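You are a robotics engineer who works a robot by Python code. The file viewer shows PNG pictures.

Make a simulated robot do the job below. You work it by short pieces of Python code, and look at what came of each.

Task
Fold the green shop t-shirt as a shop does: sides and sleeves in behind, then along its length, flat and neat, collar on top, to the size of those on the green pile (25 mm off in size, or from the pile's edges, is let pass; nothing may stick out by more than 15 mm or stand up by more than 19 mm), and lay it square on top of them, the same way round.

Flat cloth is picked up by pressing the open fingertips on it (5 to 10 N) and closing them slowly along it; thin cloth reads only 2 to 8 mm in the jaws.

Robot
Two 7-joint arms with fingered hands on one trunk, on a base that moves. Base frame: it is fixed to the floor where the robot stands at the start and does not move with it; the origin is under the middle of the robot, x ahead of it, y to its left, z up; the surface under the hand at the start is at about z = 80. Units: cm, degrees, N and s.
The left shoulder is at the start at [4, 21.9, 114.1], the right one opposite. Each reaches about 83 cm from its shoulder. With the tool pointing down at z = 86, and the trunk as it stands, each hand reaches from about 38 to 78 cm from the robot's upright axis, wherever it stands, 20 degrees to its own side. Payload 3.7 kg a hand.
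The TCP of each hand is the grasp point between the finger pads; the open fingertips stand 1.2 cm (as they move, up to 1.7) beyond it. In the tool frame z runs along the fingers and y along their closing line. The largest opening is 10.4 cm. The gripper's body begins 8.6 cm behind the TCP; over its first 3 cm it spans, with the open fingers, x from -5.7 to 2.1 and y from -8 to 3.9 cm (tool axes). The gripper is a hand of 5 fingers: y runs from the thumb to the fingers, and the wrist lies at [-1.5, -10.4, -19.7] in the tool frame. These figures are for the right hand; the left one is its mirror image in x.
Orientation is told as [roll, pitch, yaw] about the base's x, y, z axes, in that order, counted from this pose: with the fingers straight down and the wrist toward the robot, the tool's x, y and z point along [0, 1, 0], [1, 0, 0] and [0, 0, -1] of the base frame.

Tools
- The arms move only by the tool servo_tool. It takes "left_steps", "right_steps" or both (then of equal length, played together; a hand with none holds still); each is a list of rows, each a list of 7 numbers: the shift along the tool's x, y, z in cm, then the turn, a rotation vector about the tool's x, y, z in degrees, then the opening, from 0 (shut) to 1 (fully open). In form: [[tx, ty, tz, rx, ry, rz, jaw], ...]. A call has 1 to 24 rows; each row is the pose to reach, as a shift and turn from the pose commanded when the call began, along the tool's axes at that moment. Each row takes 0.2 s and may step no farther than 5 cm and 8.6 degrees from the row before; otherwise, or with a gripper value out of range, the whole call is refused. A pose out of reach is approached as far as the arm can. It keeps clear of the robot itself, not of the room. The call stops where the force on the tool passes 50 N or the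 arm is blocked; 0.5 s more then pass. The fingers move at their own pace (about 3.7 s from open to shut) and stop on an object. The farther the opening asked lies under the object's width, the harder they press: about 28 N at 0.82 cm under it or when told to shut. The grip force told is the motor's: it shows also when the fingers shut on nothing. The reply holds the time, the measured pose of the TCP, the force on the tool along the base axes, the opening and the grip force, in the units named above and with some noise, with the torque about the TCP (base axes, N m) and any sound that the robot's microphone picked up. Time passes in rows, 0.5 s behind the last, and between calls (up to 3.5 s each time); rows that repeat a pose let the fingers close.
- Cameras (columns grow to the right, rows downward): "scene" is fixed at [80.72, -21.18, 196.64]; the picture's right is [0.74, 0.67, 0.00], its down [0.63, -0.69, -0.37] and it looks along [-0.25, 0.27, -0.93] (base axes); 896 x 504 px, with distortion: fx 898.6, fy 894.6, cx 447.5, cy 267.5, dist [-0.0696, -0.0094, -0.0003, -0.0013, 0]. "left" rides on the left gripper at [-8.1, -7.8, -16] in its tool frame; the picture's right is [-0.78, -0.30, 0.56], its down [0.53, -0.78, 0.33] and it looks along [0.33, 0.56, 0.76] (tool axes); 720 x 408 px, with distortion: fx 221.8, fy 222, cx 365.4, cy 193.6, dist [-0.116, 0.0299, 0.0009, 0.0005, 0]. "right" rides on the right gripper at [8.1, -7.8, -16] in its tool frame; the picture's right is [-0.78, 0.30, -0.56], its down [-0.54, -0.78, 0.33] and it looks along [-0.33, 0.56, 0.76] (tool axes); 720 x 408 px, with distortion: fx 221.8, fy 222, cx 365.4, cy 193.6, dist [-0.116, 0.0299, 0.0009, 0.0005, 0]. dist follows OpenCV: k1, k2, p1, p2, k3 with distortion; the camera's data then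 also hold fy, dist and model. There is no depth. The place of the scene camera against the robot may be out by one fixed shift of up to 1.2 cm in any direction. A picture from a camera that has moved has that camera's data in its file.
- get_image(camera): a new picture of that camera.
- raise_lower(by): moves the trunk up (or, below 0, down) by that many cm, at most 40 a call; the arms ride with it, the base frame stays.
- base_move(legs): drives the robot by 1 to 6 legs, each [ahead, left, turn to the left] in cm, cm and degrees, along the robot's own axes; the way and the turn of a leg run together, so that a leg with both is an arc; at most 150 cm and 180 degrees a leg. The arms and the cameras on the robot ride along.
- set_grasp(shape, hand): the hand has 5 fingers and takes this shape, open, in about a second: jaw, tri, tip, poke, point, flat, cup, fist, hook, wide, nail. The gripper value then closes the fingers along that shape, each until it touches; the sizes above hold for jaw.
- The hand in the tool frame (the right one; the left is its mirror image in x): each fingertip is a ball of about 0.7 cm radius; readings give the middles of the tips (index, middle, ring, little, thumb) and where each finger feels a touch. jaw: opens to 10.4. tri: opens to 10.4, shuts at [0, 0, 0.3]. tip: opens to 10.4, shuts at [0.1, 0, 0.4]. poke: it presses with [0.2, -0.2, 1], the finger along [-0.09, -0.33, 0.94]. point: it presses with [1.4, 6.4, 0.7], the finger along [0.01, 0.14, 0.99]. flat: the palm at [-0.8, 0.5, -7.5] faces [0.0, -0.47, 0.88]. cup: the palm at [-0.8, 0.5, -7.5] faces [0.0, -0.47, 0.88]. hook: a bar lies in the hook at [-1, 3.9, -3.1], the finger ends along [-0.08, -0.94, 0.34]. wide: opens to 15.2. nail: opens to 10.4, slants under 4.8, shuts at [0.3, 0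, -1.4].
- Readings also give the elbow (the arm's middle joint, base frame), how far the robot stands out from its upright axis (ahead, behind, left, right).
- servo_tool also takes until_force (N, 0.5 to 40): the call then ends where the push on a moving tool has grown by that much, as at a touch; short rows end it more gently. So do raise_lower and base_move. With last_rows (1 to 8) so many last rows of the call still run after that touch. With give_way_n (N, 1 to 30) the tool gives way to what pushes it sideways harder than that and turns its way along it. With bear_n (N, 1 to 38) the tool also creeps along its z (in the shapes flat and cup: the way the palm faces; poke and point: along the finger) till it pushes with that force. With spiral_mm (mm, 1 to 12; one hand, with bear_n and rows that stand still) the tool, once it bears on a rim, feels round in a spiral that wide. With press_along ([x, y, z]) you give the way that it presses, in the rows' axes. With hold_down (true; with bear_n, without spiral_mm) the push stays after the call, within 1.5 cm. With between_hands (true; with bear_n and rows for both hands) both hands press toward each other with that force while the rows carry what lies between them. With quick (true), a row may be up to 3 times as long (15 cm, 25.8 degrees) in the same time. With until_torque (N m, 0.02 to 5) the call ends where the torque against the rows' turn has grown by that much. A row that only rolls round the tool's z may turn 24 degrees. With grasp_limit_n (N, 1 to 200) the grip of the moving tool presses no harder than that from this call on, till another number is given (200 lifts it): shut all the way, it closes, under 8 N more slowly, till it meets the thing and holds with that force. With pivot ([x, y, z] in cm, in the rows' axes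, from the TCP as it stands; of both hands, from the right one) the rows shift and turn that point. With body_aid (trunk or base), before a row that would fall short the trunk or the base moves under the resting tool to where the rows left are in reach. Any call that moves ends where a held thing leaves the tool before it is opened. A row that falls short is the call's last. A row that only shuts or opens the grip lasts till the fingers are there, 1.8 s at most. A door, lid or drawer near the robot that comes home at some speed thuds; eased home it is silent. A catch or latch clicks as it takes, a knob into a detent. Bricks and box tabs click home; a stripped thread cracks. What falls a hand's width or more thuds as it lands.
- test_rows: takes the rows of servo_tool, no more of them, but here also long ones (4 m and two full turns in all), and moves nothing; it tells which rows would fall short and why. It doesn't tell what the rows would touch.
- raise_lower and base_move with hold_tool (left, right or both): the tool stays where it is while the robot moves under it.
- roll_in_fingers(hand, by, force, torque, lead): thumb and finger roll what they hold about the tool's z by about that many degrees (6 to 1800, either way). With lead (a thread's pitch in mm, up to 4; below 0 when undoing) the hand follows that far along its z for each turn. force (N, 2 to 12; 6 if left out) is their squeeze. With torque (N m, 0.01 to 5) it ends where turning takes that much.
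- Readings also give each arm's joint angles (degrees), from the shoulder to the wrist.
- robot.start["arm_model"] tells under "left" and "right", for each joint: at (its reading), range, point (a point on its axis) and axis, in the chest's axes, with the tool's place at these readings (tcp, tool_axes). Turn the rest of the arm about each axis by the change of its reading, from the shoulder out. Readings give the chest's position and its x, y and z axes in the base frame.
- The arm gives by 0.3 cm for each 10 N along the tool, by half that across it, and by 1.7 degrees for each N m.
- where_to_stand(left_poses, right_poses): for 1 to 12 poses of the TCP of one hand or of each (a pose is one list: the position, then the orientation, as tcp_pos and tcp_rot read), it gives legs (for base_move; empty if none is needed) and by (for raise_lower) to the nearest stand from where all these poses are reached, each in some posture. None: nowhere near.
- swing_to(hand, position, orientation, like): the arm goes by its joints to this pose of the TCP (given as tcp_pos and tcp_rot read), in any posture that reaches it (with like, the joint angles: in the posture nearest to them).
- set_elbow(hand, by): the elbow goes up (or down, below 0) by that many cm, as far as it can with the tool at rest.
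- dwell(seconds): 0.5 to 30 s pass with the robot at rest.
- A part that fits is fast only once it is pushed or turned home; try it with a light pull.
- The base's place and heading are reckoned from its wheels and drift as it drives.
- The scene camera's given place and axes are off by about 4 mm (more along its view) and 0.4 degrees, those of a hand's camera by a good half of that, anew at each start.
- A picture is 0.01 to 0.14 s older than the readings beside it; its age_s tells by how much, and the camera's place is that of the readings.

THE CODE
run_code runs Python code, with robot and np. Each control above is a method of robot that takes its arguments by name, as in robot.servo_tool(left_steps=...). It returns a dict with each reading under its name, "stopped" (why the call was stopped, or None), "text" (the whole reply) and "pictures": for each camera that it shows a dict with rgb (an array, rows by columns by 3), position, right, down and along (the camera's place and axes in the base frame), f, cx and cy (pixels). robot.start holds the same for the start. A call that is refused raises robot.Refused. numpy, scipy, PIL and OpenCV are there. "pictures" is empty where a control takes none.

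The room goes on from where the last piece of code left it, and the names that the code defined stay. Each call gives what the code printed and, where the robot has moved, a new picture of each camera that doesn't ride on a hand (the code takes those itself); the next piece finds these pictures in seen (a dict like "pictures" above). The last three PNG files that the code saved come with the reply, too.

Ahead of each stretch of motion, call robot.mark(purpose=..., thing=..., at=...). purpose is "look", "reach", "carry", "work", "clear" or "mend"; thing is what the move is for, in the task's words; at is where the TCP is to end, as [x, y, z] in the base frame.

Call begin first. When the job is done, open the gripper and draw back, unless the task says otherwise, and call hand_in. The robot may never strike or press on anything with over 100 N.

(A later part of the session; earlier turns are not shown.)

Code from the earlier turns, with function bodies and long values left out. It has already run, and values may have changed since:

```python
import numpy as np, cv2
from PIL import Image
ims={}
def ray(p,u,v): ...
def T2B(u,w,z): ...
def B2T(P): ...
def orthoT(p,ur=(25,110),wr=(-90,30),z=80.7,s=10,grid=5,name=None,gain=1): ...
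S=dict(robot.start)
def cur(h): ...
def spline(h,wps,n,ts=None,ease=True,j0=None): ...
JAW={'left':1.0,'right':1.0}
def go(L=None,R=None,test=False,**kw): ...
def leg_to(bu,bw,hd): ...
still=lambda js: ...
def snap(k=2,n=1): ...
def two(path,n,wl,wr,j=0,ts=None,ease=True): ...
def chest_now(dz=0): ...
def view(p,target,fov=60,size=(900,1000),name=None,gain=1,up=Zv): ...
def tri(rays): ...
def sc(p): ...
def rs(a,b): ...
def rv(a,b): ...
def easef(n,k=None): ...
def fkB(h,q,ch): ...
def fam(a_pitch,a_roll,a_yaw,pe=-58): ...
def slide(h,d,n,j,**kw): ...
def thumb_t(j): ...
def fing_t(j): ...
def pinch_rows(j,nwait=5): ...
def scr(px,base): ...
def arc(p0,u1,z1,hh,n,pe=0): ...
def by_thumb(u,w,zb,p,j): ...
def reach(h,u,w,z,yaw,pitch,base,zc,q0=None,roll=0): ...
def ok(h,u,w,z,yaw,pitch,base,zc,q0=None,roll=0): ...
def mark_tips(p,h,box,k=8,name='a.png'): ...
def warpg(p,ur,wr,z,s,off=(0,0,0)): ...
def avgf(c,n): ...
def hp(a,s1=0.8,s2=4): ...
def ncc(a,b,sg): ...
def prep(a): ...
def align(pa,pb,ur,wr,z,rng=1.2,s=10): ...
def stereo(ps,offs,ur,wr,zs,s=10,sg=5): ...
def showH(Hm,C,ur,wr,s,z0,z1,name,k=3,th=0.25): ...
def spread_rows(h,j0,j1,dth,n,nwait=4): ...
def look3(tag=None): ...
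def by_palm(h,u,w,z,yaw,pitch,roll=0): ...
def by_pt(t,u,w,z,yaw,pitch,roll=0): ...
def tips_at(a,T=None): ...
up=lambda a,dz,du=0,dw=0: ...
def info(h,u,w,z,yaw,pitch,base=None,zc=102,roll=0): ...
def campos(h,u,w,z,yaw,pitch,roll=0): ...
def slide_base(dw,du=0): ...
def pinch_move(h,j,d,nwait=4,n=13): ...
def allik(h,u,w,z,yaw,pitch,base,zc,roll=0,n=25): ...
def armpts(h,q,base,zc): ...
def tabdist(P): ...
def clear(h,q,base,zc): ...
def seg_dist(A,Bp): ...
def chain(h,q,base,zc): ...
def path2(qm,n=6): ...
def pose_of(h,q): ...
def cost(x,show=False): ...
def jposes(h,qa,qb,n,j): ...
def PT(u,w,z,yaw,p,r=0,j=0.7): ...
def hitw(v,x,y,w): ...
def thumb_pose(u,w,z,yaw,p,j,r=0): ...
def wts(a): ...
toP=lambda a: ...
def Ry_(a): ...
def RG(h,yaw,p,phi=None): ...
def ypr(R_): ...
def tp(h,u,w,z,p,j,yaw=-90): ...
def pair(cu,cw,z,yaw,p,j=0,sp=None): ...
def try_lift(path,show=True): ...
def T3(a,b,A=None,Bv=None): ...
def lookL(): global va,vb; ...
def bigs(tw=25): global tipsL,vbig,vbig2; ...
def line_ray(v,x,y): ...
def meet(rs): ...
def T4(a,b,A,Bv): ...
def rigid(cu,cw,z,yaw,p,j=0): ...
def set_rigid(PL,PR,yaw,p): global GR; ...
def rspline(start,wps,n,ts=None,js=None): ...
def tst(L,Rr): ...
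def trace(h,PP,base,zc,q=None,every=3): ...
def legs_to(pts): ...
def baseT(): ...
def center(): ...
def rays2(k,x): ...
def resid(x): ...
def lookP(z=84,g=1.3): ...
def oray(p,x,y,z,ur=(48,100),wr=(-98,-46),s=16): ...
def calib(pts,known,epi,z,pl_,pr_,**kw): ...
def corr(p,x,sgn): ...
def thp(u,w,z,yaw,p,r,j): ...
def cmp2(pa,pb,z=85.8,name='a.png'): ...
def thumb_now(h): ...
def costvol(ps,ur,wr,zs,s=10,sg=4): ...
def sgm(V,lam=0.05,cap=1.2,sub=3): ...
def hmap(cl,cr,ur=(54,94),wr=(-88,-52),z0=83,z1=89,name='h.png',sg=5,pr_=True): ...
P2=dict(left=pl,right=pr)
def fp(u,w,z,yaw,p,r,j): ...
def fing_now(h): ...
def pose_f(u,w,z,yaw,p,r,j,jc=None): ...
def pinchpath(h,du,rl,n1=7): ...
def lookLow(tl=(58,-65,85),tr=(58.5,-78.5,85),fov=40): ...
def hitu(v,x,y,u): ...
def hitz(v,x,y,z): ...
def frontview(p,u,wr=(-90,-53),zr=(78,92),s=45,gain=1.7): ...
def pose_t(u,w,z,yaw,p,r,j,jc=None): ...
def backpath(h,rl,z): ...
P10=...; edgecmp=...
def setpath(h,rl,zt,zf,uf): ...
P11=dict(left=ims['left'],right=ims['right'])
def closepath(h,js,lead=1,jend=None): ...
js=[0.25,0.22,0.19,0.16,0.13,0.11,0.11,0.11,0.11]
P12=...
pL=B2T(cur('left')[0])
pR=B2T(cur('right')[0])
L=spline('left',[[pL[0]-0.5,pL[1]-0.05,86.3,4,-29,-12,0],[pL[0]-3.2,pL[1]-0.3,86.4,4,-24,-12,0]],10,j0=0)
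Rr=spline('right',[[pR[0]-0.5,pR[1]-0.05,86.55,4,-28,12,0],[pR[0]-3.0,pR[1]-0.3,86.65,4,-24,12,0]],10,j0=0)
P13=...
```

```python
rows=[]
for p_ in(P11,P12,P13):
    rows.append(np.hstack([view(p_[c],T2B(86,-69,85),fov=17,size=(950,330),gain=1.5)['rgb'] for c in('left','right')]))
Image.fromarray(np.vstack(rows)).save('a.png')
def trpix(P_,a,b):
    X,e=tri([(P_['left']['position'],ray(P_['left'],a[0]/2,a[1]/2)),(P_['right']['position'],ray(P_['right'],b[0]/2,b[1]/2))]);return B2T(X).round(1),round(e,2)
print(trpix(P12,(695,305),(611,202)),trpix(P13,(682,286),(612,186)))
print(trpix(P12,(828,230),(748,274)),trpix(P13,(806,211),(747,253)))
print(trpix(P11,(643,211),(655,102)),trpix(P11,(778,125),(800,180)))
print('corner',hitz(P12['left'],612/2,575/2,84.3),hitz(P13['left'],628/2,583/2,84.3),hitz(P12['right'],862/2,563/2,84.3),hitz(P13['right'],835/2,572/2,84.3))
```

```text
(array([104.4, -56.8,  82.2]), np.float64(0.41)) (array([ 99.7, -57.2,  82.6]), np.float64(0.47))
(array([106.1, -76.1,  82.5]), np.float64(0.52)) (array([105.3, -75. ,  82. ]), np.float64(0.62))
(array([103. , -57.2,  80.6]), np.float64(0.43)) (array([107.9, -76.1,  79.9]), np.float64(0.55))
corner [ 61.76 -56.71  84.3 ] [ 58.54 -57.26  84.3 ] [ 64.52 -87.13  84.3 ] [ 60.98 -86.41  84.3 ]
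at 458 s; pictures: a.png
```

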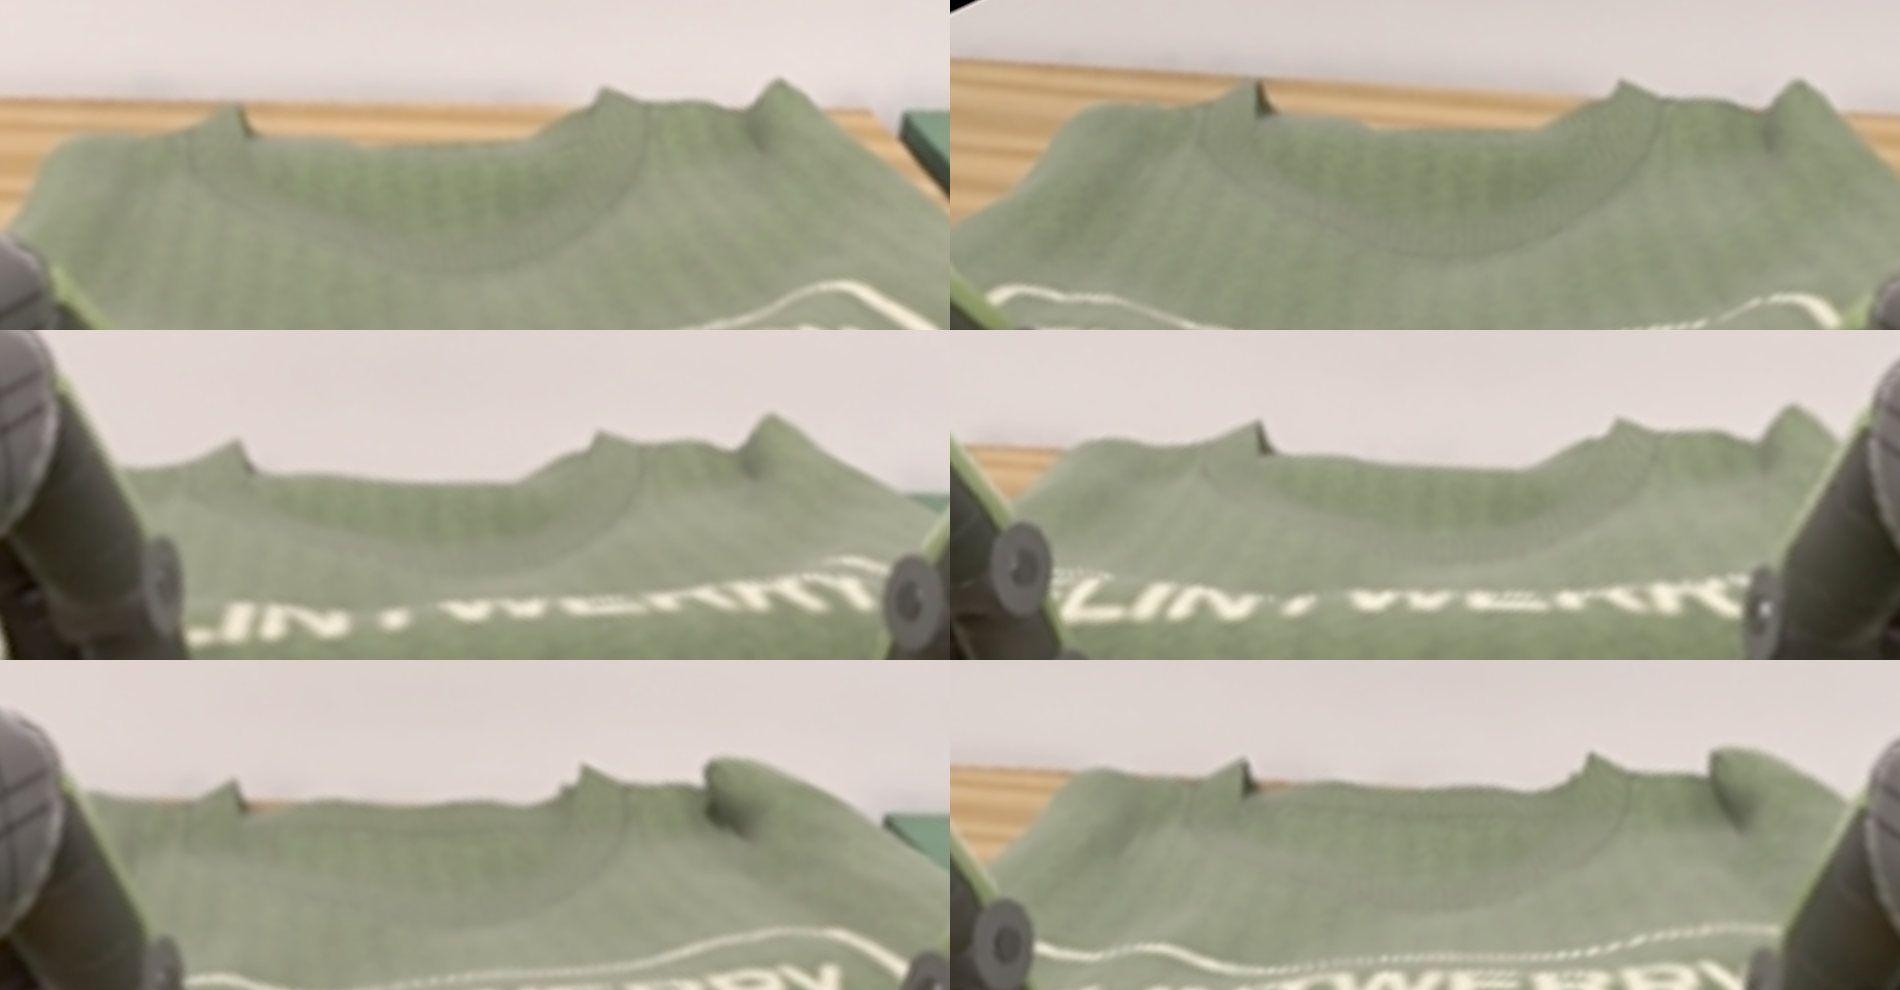

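```python
pL=B2T(cur('left')[0]);pR=B2T(cur('right')[0])
L=spline('left',[[pL[0]-3.0,pL[1]-0.2,86.9,4,8,-12,0]],13,j0=0)
Rr=spline('right',[[pR[0]-2.6,pR[1]-0.2,87.15,4,8,12,0]],13,j0=0)
if tst(L,Rr):
    go(L,Rr)
    lookP(85)
    P14=dict(left=ims['left'],right=ims['right'])
```

```text
['every row is in reach']
steps [(np.float64(0.31), np.float64(3.19)), (np.float64(0.27), np.float64(3.21))]
t 460.4 stopped None base [33.99, -60.13, 17.6] T [ 15.4 -67.3] chest z 121.4
  left T [ 57.73 -64.4   86.87] r/p/y [-11.6   7.8   4.1] F [1.6, -0.4, 0.3] w 0.91 gf 10.7 q [70, 31, -96, 115, 37, -75, 101]
  right T [ 58.93 -79.14  87.12] r/p/y [12.   8.1  3.9] F [0.8, 0.4, 0.5] w 1.35 gf 9.8 q [20, 26, -29, 118, 27, -89, 41]
at 462 s; pictures: scene, a.png, left.png, right.png
```

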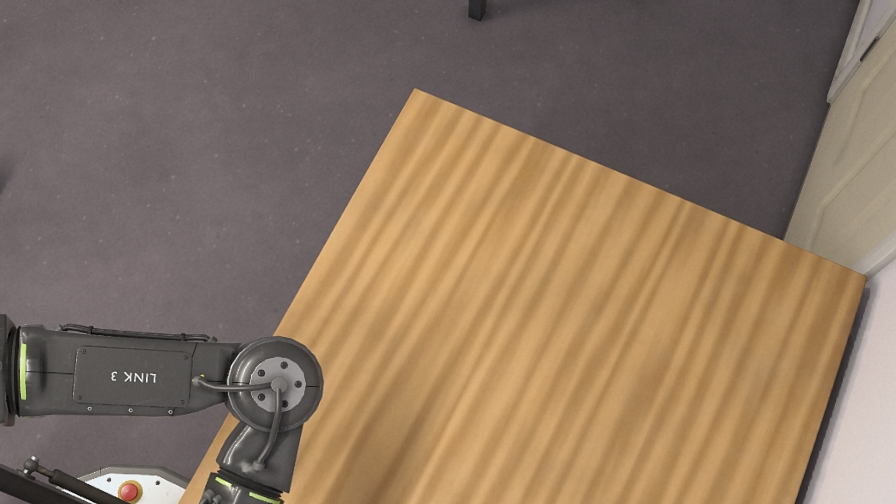

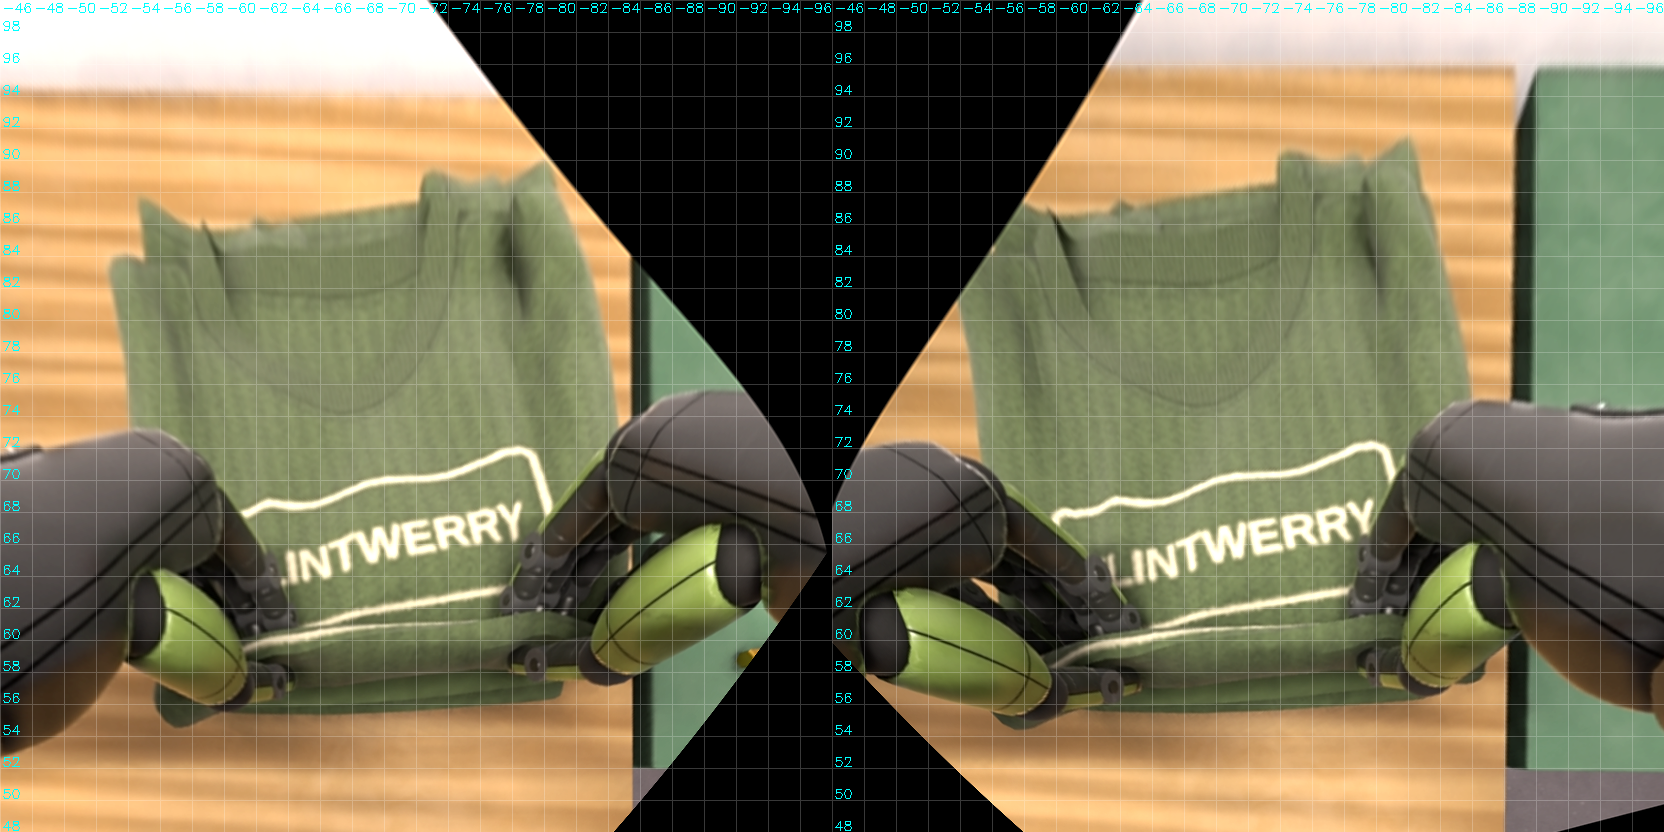

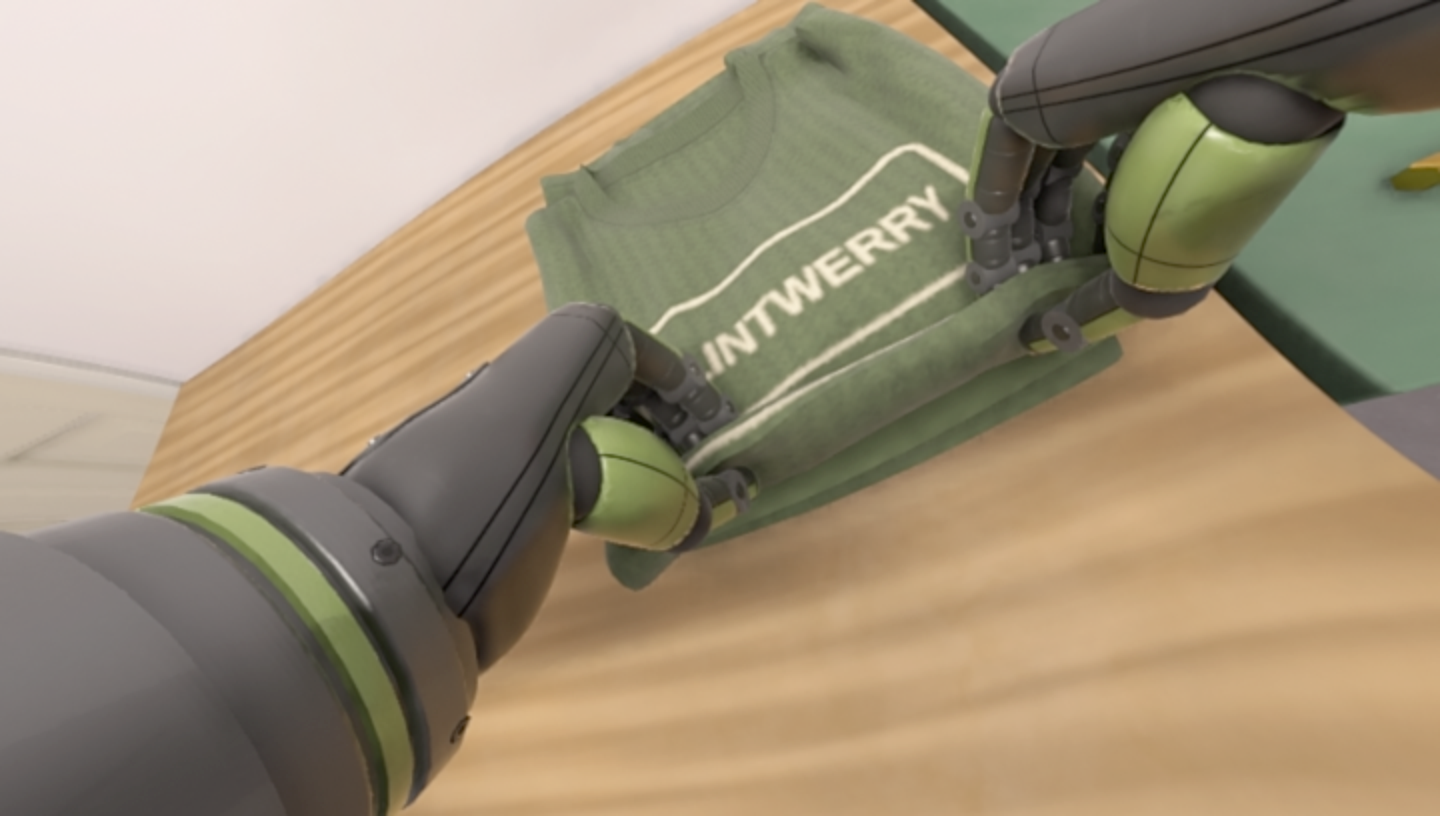

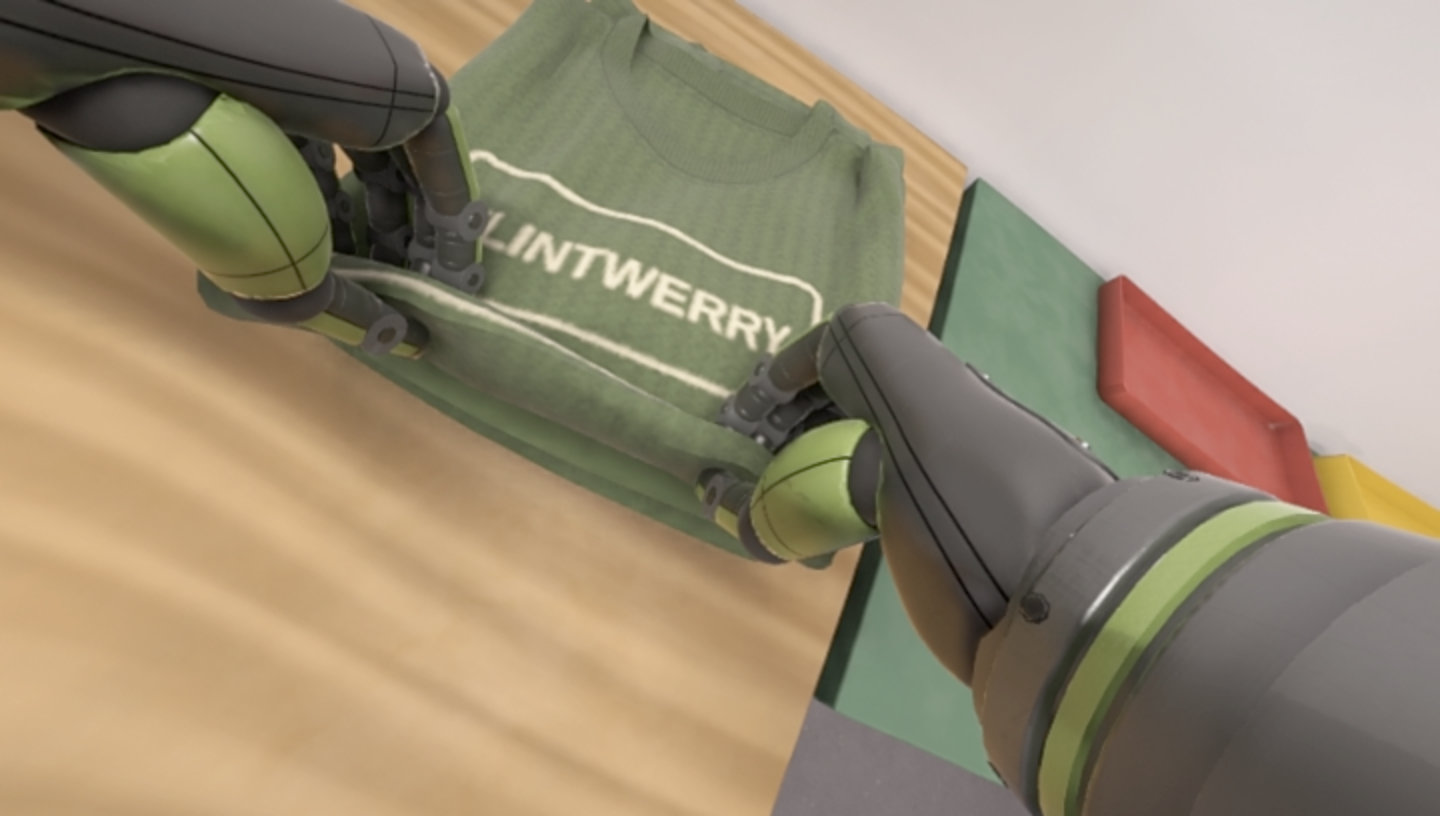

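```python
pL=B2T(cur('left')[0]);pR=B2T(cur('right')[0])
L=spline('left',[[pL[0]-3.3,pL[1]-0.4,86.4,4,10,-12,0]],11,j0=0)
Rr=spline('right',[[pR[0]-4.2,pR[1]-0.4,86.65,4,10,12,0]],11,j0=0)
if tst(L,Rr):
    robot.mark(purpose='work',thing='square the green t-shirt with the pile',at=[float(x) for x in L[-1][0]])
    go(L,Rr)
    lookP(85)
    P15=dict(left=ims['left'],right=ims['right'])
```

```text
['every row is in reach']
steps [(np.float64(0.42), np.float64(0.28)), (np.float64(0.53), np.float64(0.24))]
t 465.5 stopped None base [33.99, -60.13, 17.6] T [ 15.4 -67.3] chest z 121.4
  left T [ 54.45 -64.8   86.38] r/p/y [-12.3   9.9   3.7] F [1.0, -0.2, 1.5] w 0.91 gf 10.6 q [68, 31, -96, 120, 36, -77, 104]
  right T [ 54.66 -79.56  86.64] r/p/y [12.1 10.2  4.1] F [0.8, 0.5, 0.6] w 1.35 gf 9.7 q [14, 28, -28, 125, 27, -92, 43]
at 466 s; pictures: scene, a.png, left.png, right.png
```

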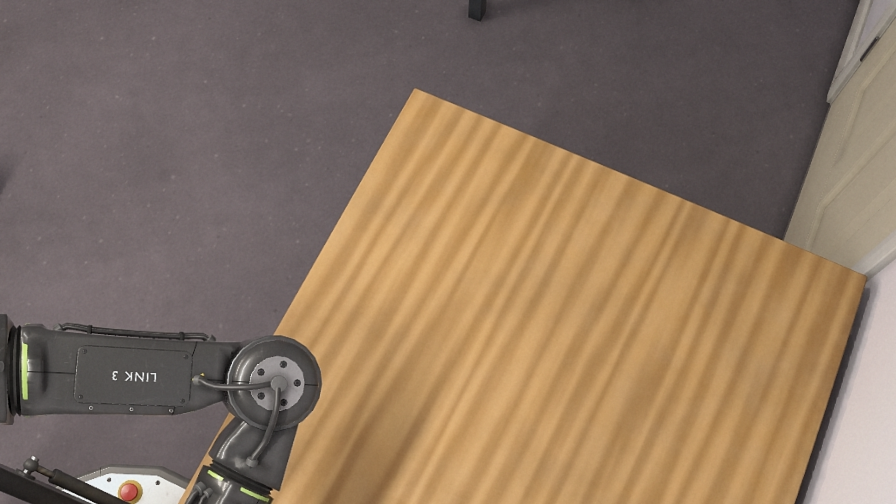

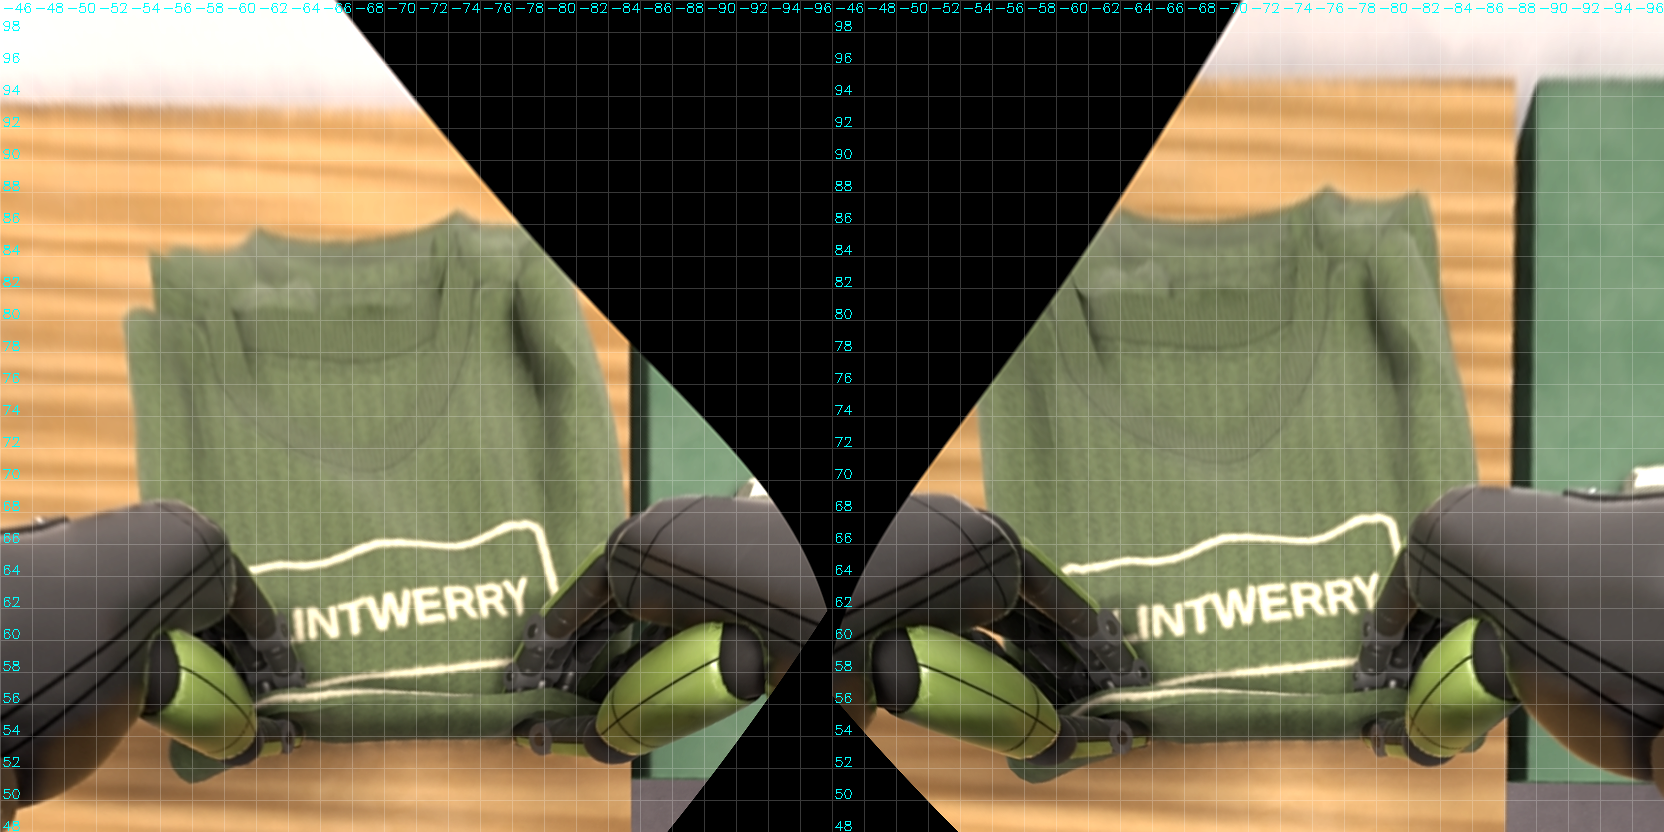

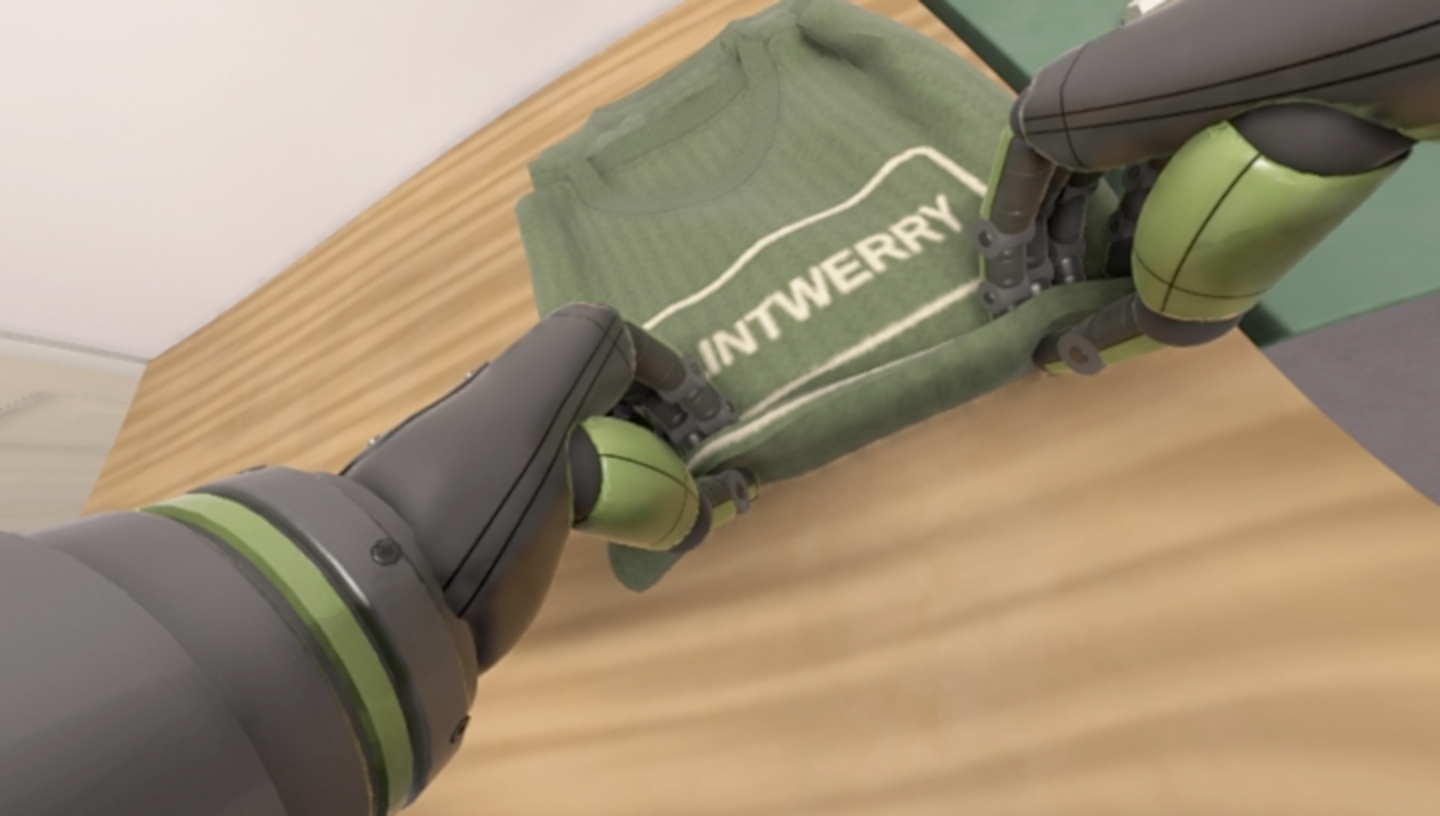

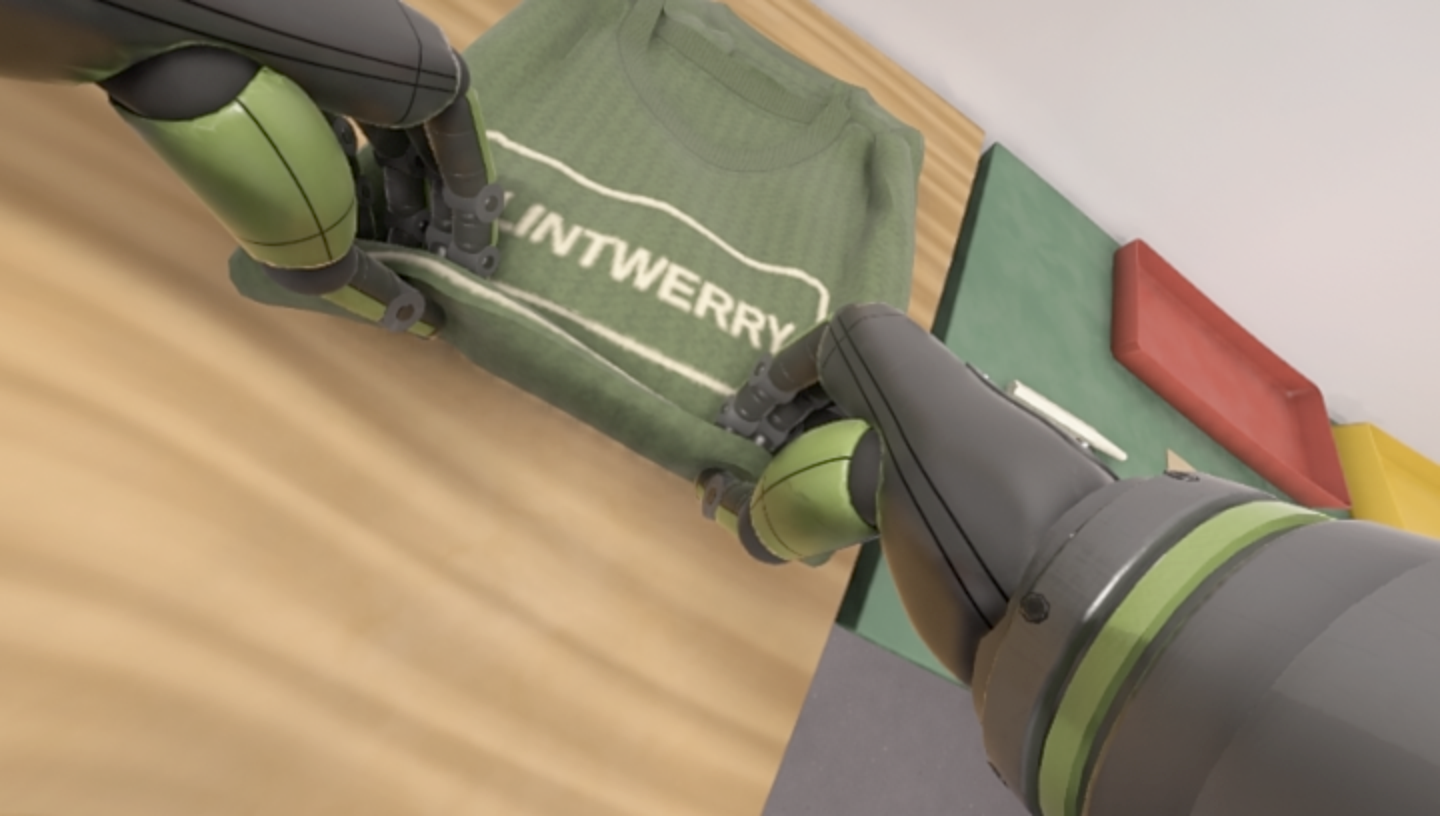

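```python
pL=B2T(cur('left')[0]);pR=B2T(cur('right')[0])
def rel(h,p,rl,uw):
    return spline(h,[[p[0]-0.3,p[1],p[2]-0.2,4,9,rl,0.42],[p[0]-0.2,p[1],p[2]+5.5,4,6,rl,0.5],[p[0]+9,(p[1]+uw[1])/2,95.5,5,-3,rl*0.7,0.5],[uw[0],uw[1],94.5,6,-14,rl*0.4,0.5]],24,ts=[0.27,0.47,0.7,1],j0=0.1)
L=rel('left',pL,-12,(75,-58));Rr=rel('right',pR,12,(78,-81))
if tst(L,Rr):
    robot.mark(purpose='reach',thing='shoulders of the green t-shirt',at=[float(x) for x in L[-1][0]])
    go(L,Rr)
    lookP(85.5)
    P16=dict(left=ims['left'],right=ims['right'])
```

```text
['every row is in reach']
steps [(np.float64(2.76), np.float64(2.37)), (np.float64(2.59), np.float64(2.37))]
t 470.9 stopped None base [33.99, -60.13, 17.6] T [ 15.4 -67.3] chest z 121.43
  left T [ 75.02 -57.97  94.37] r/p/y [ -4.8 -13.8   6.3] F [-0.1, -0.3, -0.3] w 5.15 gf 0.2 q [79, 31, -94, 98, 28, -68, 89]
  right T [ 77.96 -80.97  94.54] r/p/y [  4.7 -13.9   6.2] F [-0.2, -0.4, 0.1] w 5.1 gf 0.1 q [39, 21, -30, 93, 20, -69, 28]
at 471 s; pictures: scene, a.png, left.png, right.png
```

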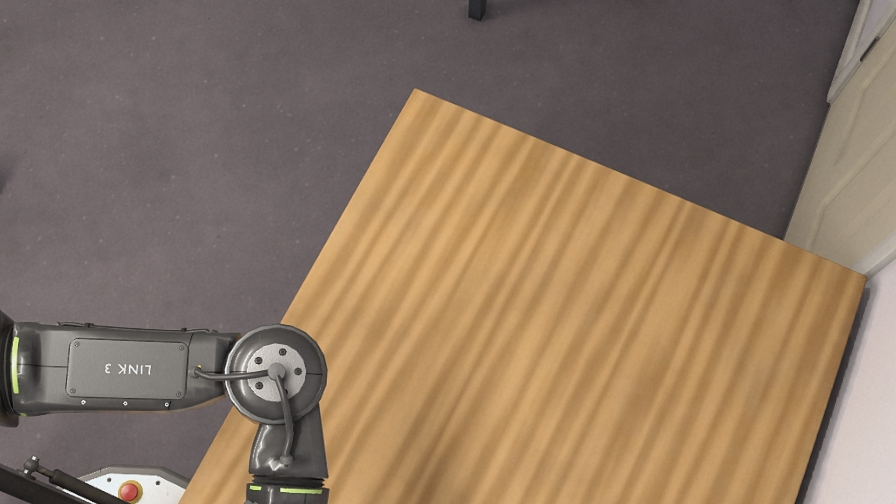

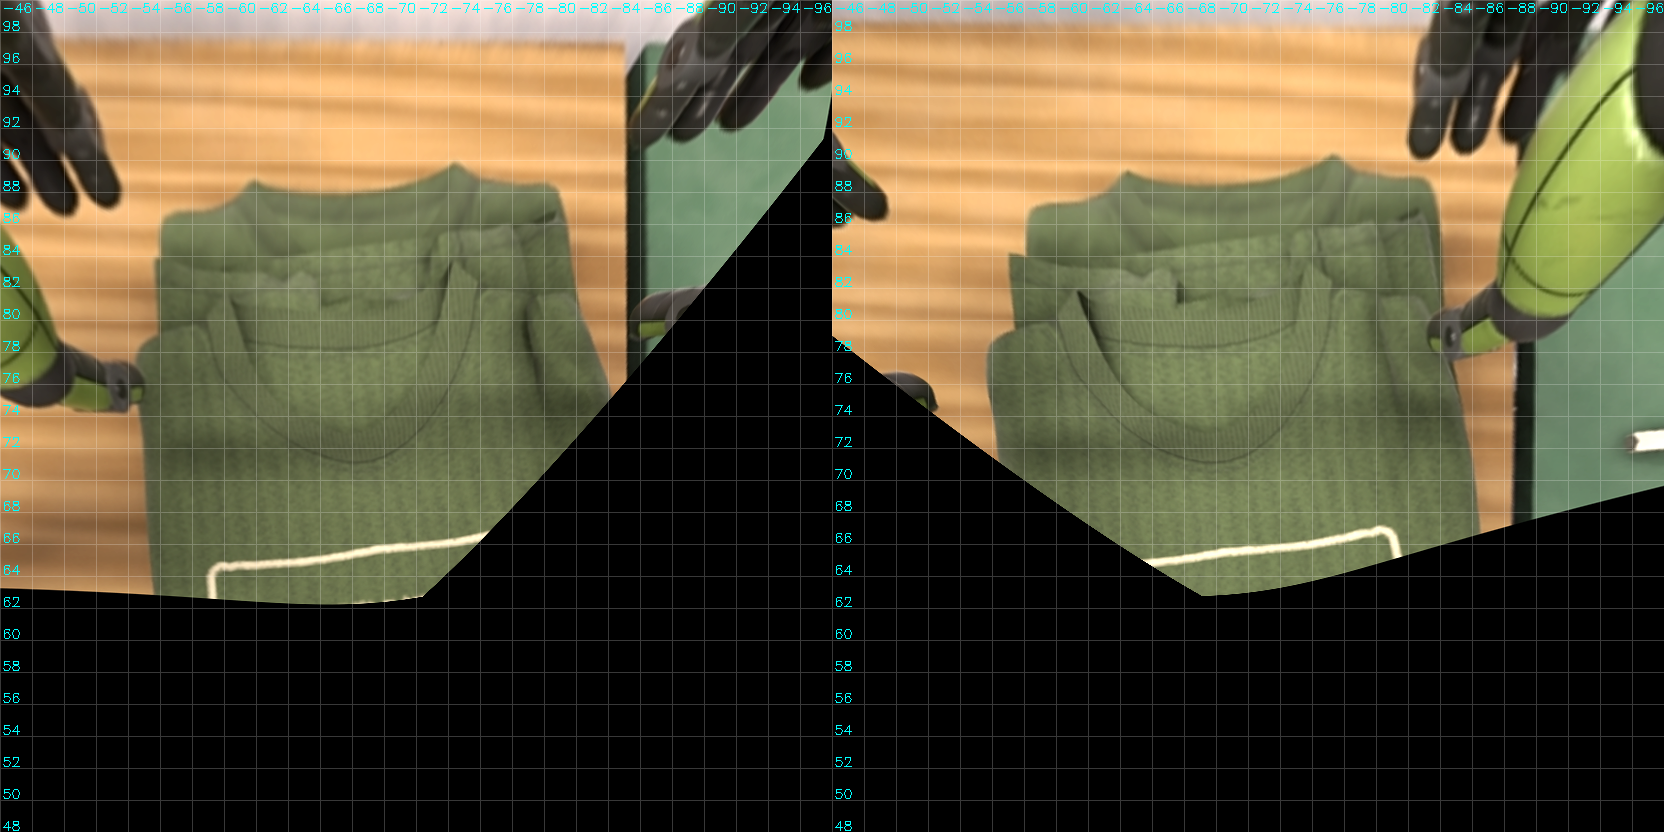

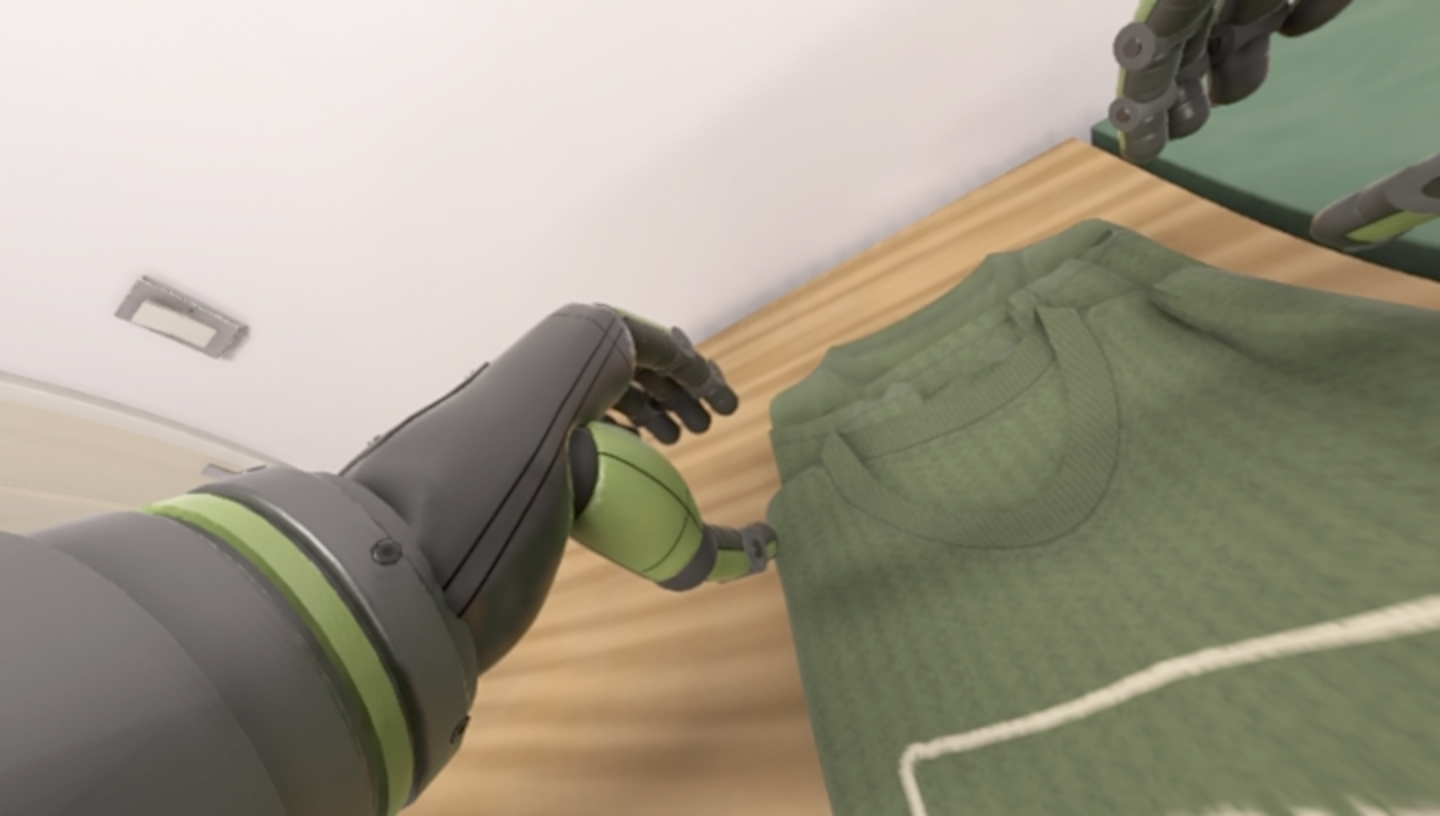

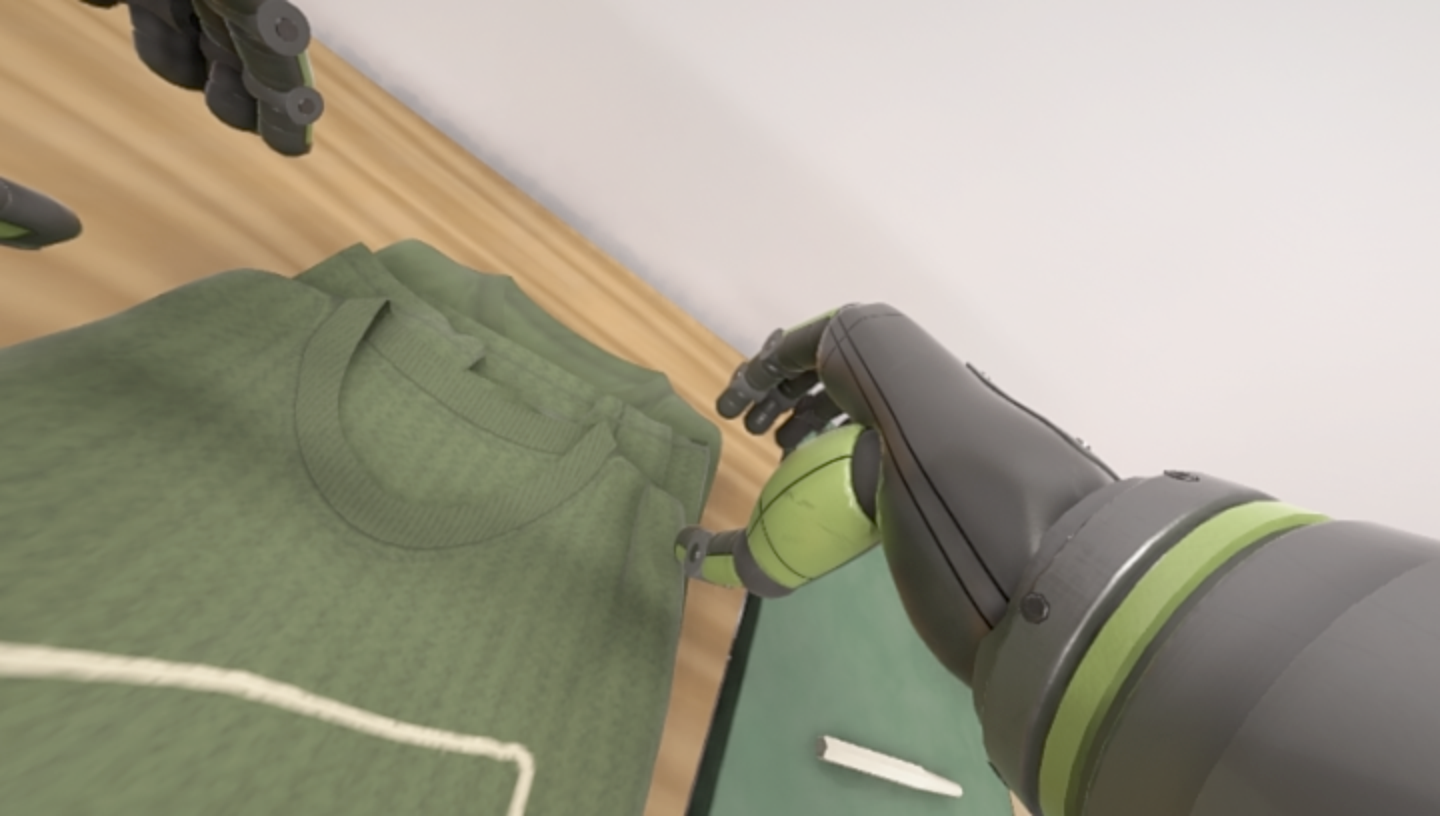

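```python
pl,pr=P16['left'],P16['right']
pts={'pTL':((254,180),(1128,171)),'pTR':((455,163),(1334,155)),'pCL':((163,217),(1030,210)),'pCR':((557,187),(1428,180)),'hemL':((155,259),(1009,253)),'hemR':((555,211),(1419,207)),'tL':((231,296),(1078,290)),'tR':((453,262),(1320,256)),'shL':((137,345),(988,348)),'neck':((355,462),(1212,462))}
x=calib(pts,{'pTL':83.0,'pTR':83.0},['pCL','pCR','hemL','tL','tR','hemR'],85.5,pl,pr)
cl,cr=corr(pl,x,-1),corr(pr,x,1)
Hm,C=hmap(cl,cr,ur=(56,94),pr_=True)
Image.fromarray(np.hstack([orthoT(c_,(66,94),(-86,-52),z=85.3,s=26,grid=2,gain=1.6) for c_ in(cl,cr)])).save('a.png')
```

```text
[ 0.61  0.25  0.75 -0.09  0.32 -0.15]
   pTL [ 91.5 -62.4  83.1] 0.01
   pTR [ 93.  -76.6  82.7] 0.02
   pCL [ 87.7 -56.6  84.4] 0.02
   pCR [ 89.4 -82.5  84.7] 0.01
   hemL [ 83.3 -56.8  86.3] 0.0
   hemR [ 86.8 -81.7  85.6] 0.02
   tL [ 80.6 -61.5  87. ] 0.03
   tR [ 84.7 -75.7  84.4] 0.01
   shL [ 77.4 -56.1  87. ] 0.22
   neck [ 71.2 -69.   85. ] 0.1
       -56   -58   -60   -62   -64   -66   -68   -70   -72   -74   -76   -78   -80   -82   -84
  90  83.1  83.1  83.1  83.3  83.3  83.1  83.0  83.0  83.1  83.0  83.3  83.6  84.0  84.2  84.0
  88  84.2  84.0  83.9  83.7  83.7  83.6  83.4  83.4  83.6  83.6  83.7  83.9  84.8  84.6  84.3
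  86  84.3  84.3  84.0  83.9  83.9  83.9  84.3  84.3  84.6  86.1  85.1  85.2  85.5  84.9  84.5
  84  85.8  85.4  85.2  84.9  84.9  85.1  84.6  84.5  84.6  85.7  86.0  85.8  85.8     .  84.6
  82  86.1  86.3  86.1  86.6  86.0  85.7  85.1  84.9  85.2  86.0  86.4  86.1  86.0     .  85.1
  80  85.8  86.1  86.3  86.9  86.1  86.0  85.5  85.4  85.2  85.7  86.0  86.4  87.0  85.8     .
  78  86.3  86.3  86.3  86.3  86.6  87.2  87.0  84.8  84.8  85.2  85.5  85.7  86.7     .  86.0
  76     .     .  85.8  86.0  85.5  85.2  84.8  84.6  84.8  85.1  85.4  85.7  86.7  83.1  86.9
  74  86.1  86.1  85.8  86.0  86.0  85.5  84.9  84.6  84.9  84.9  85.7  86.0  86.3     .     .
  72  85.8     .  85.7  85.8  86.1  86.3  86.7     .  84.2  85.1  85.7  86.1  86.3     .     .
  70     .     .  85.7  88.2  85.7  85.5  85.7  85.5  85.2  85.2  85.7  86.1     .     .     .
  68     .     .     .  81.6  85.4  85.5  85.7  85.8  90.3  85.4  85.5  81.8     .     .     .
  66     .     .     .     .     .  85.4  85.7  86.3  88.5  85.7  85.2     .     .     .     .
  64     .     .     .     .     .     .  82.5  82.7     .  84.0     .     .     .     .     .
  62     .     .     .     .     .     .     .     .     .     .     .     .     .     .     .
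  60     .     .     .     .     .     .     .     .     .     .     .     .     .     .     .
  58     .     .     .     .     .     .     .     .     .     .     .     .     .     .     .
at 471 s; pictures: h.png, a.png
```

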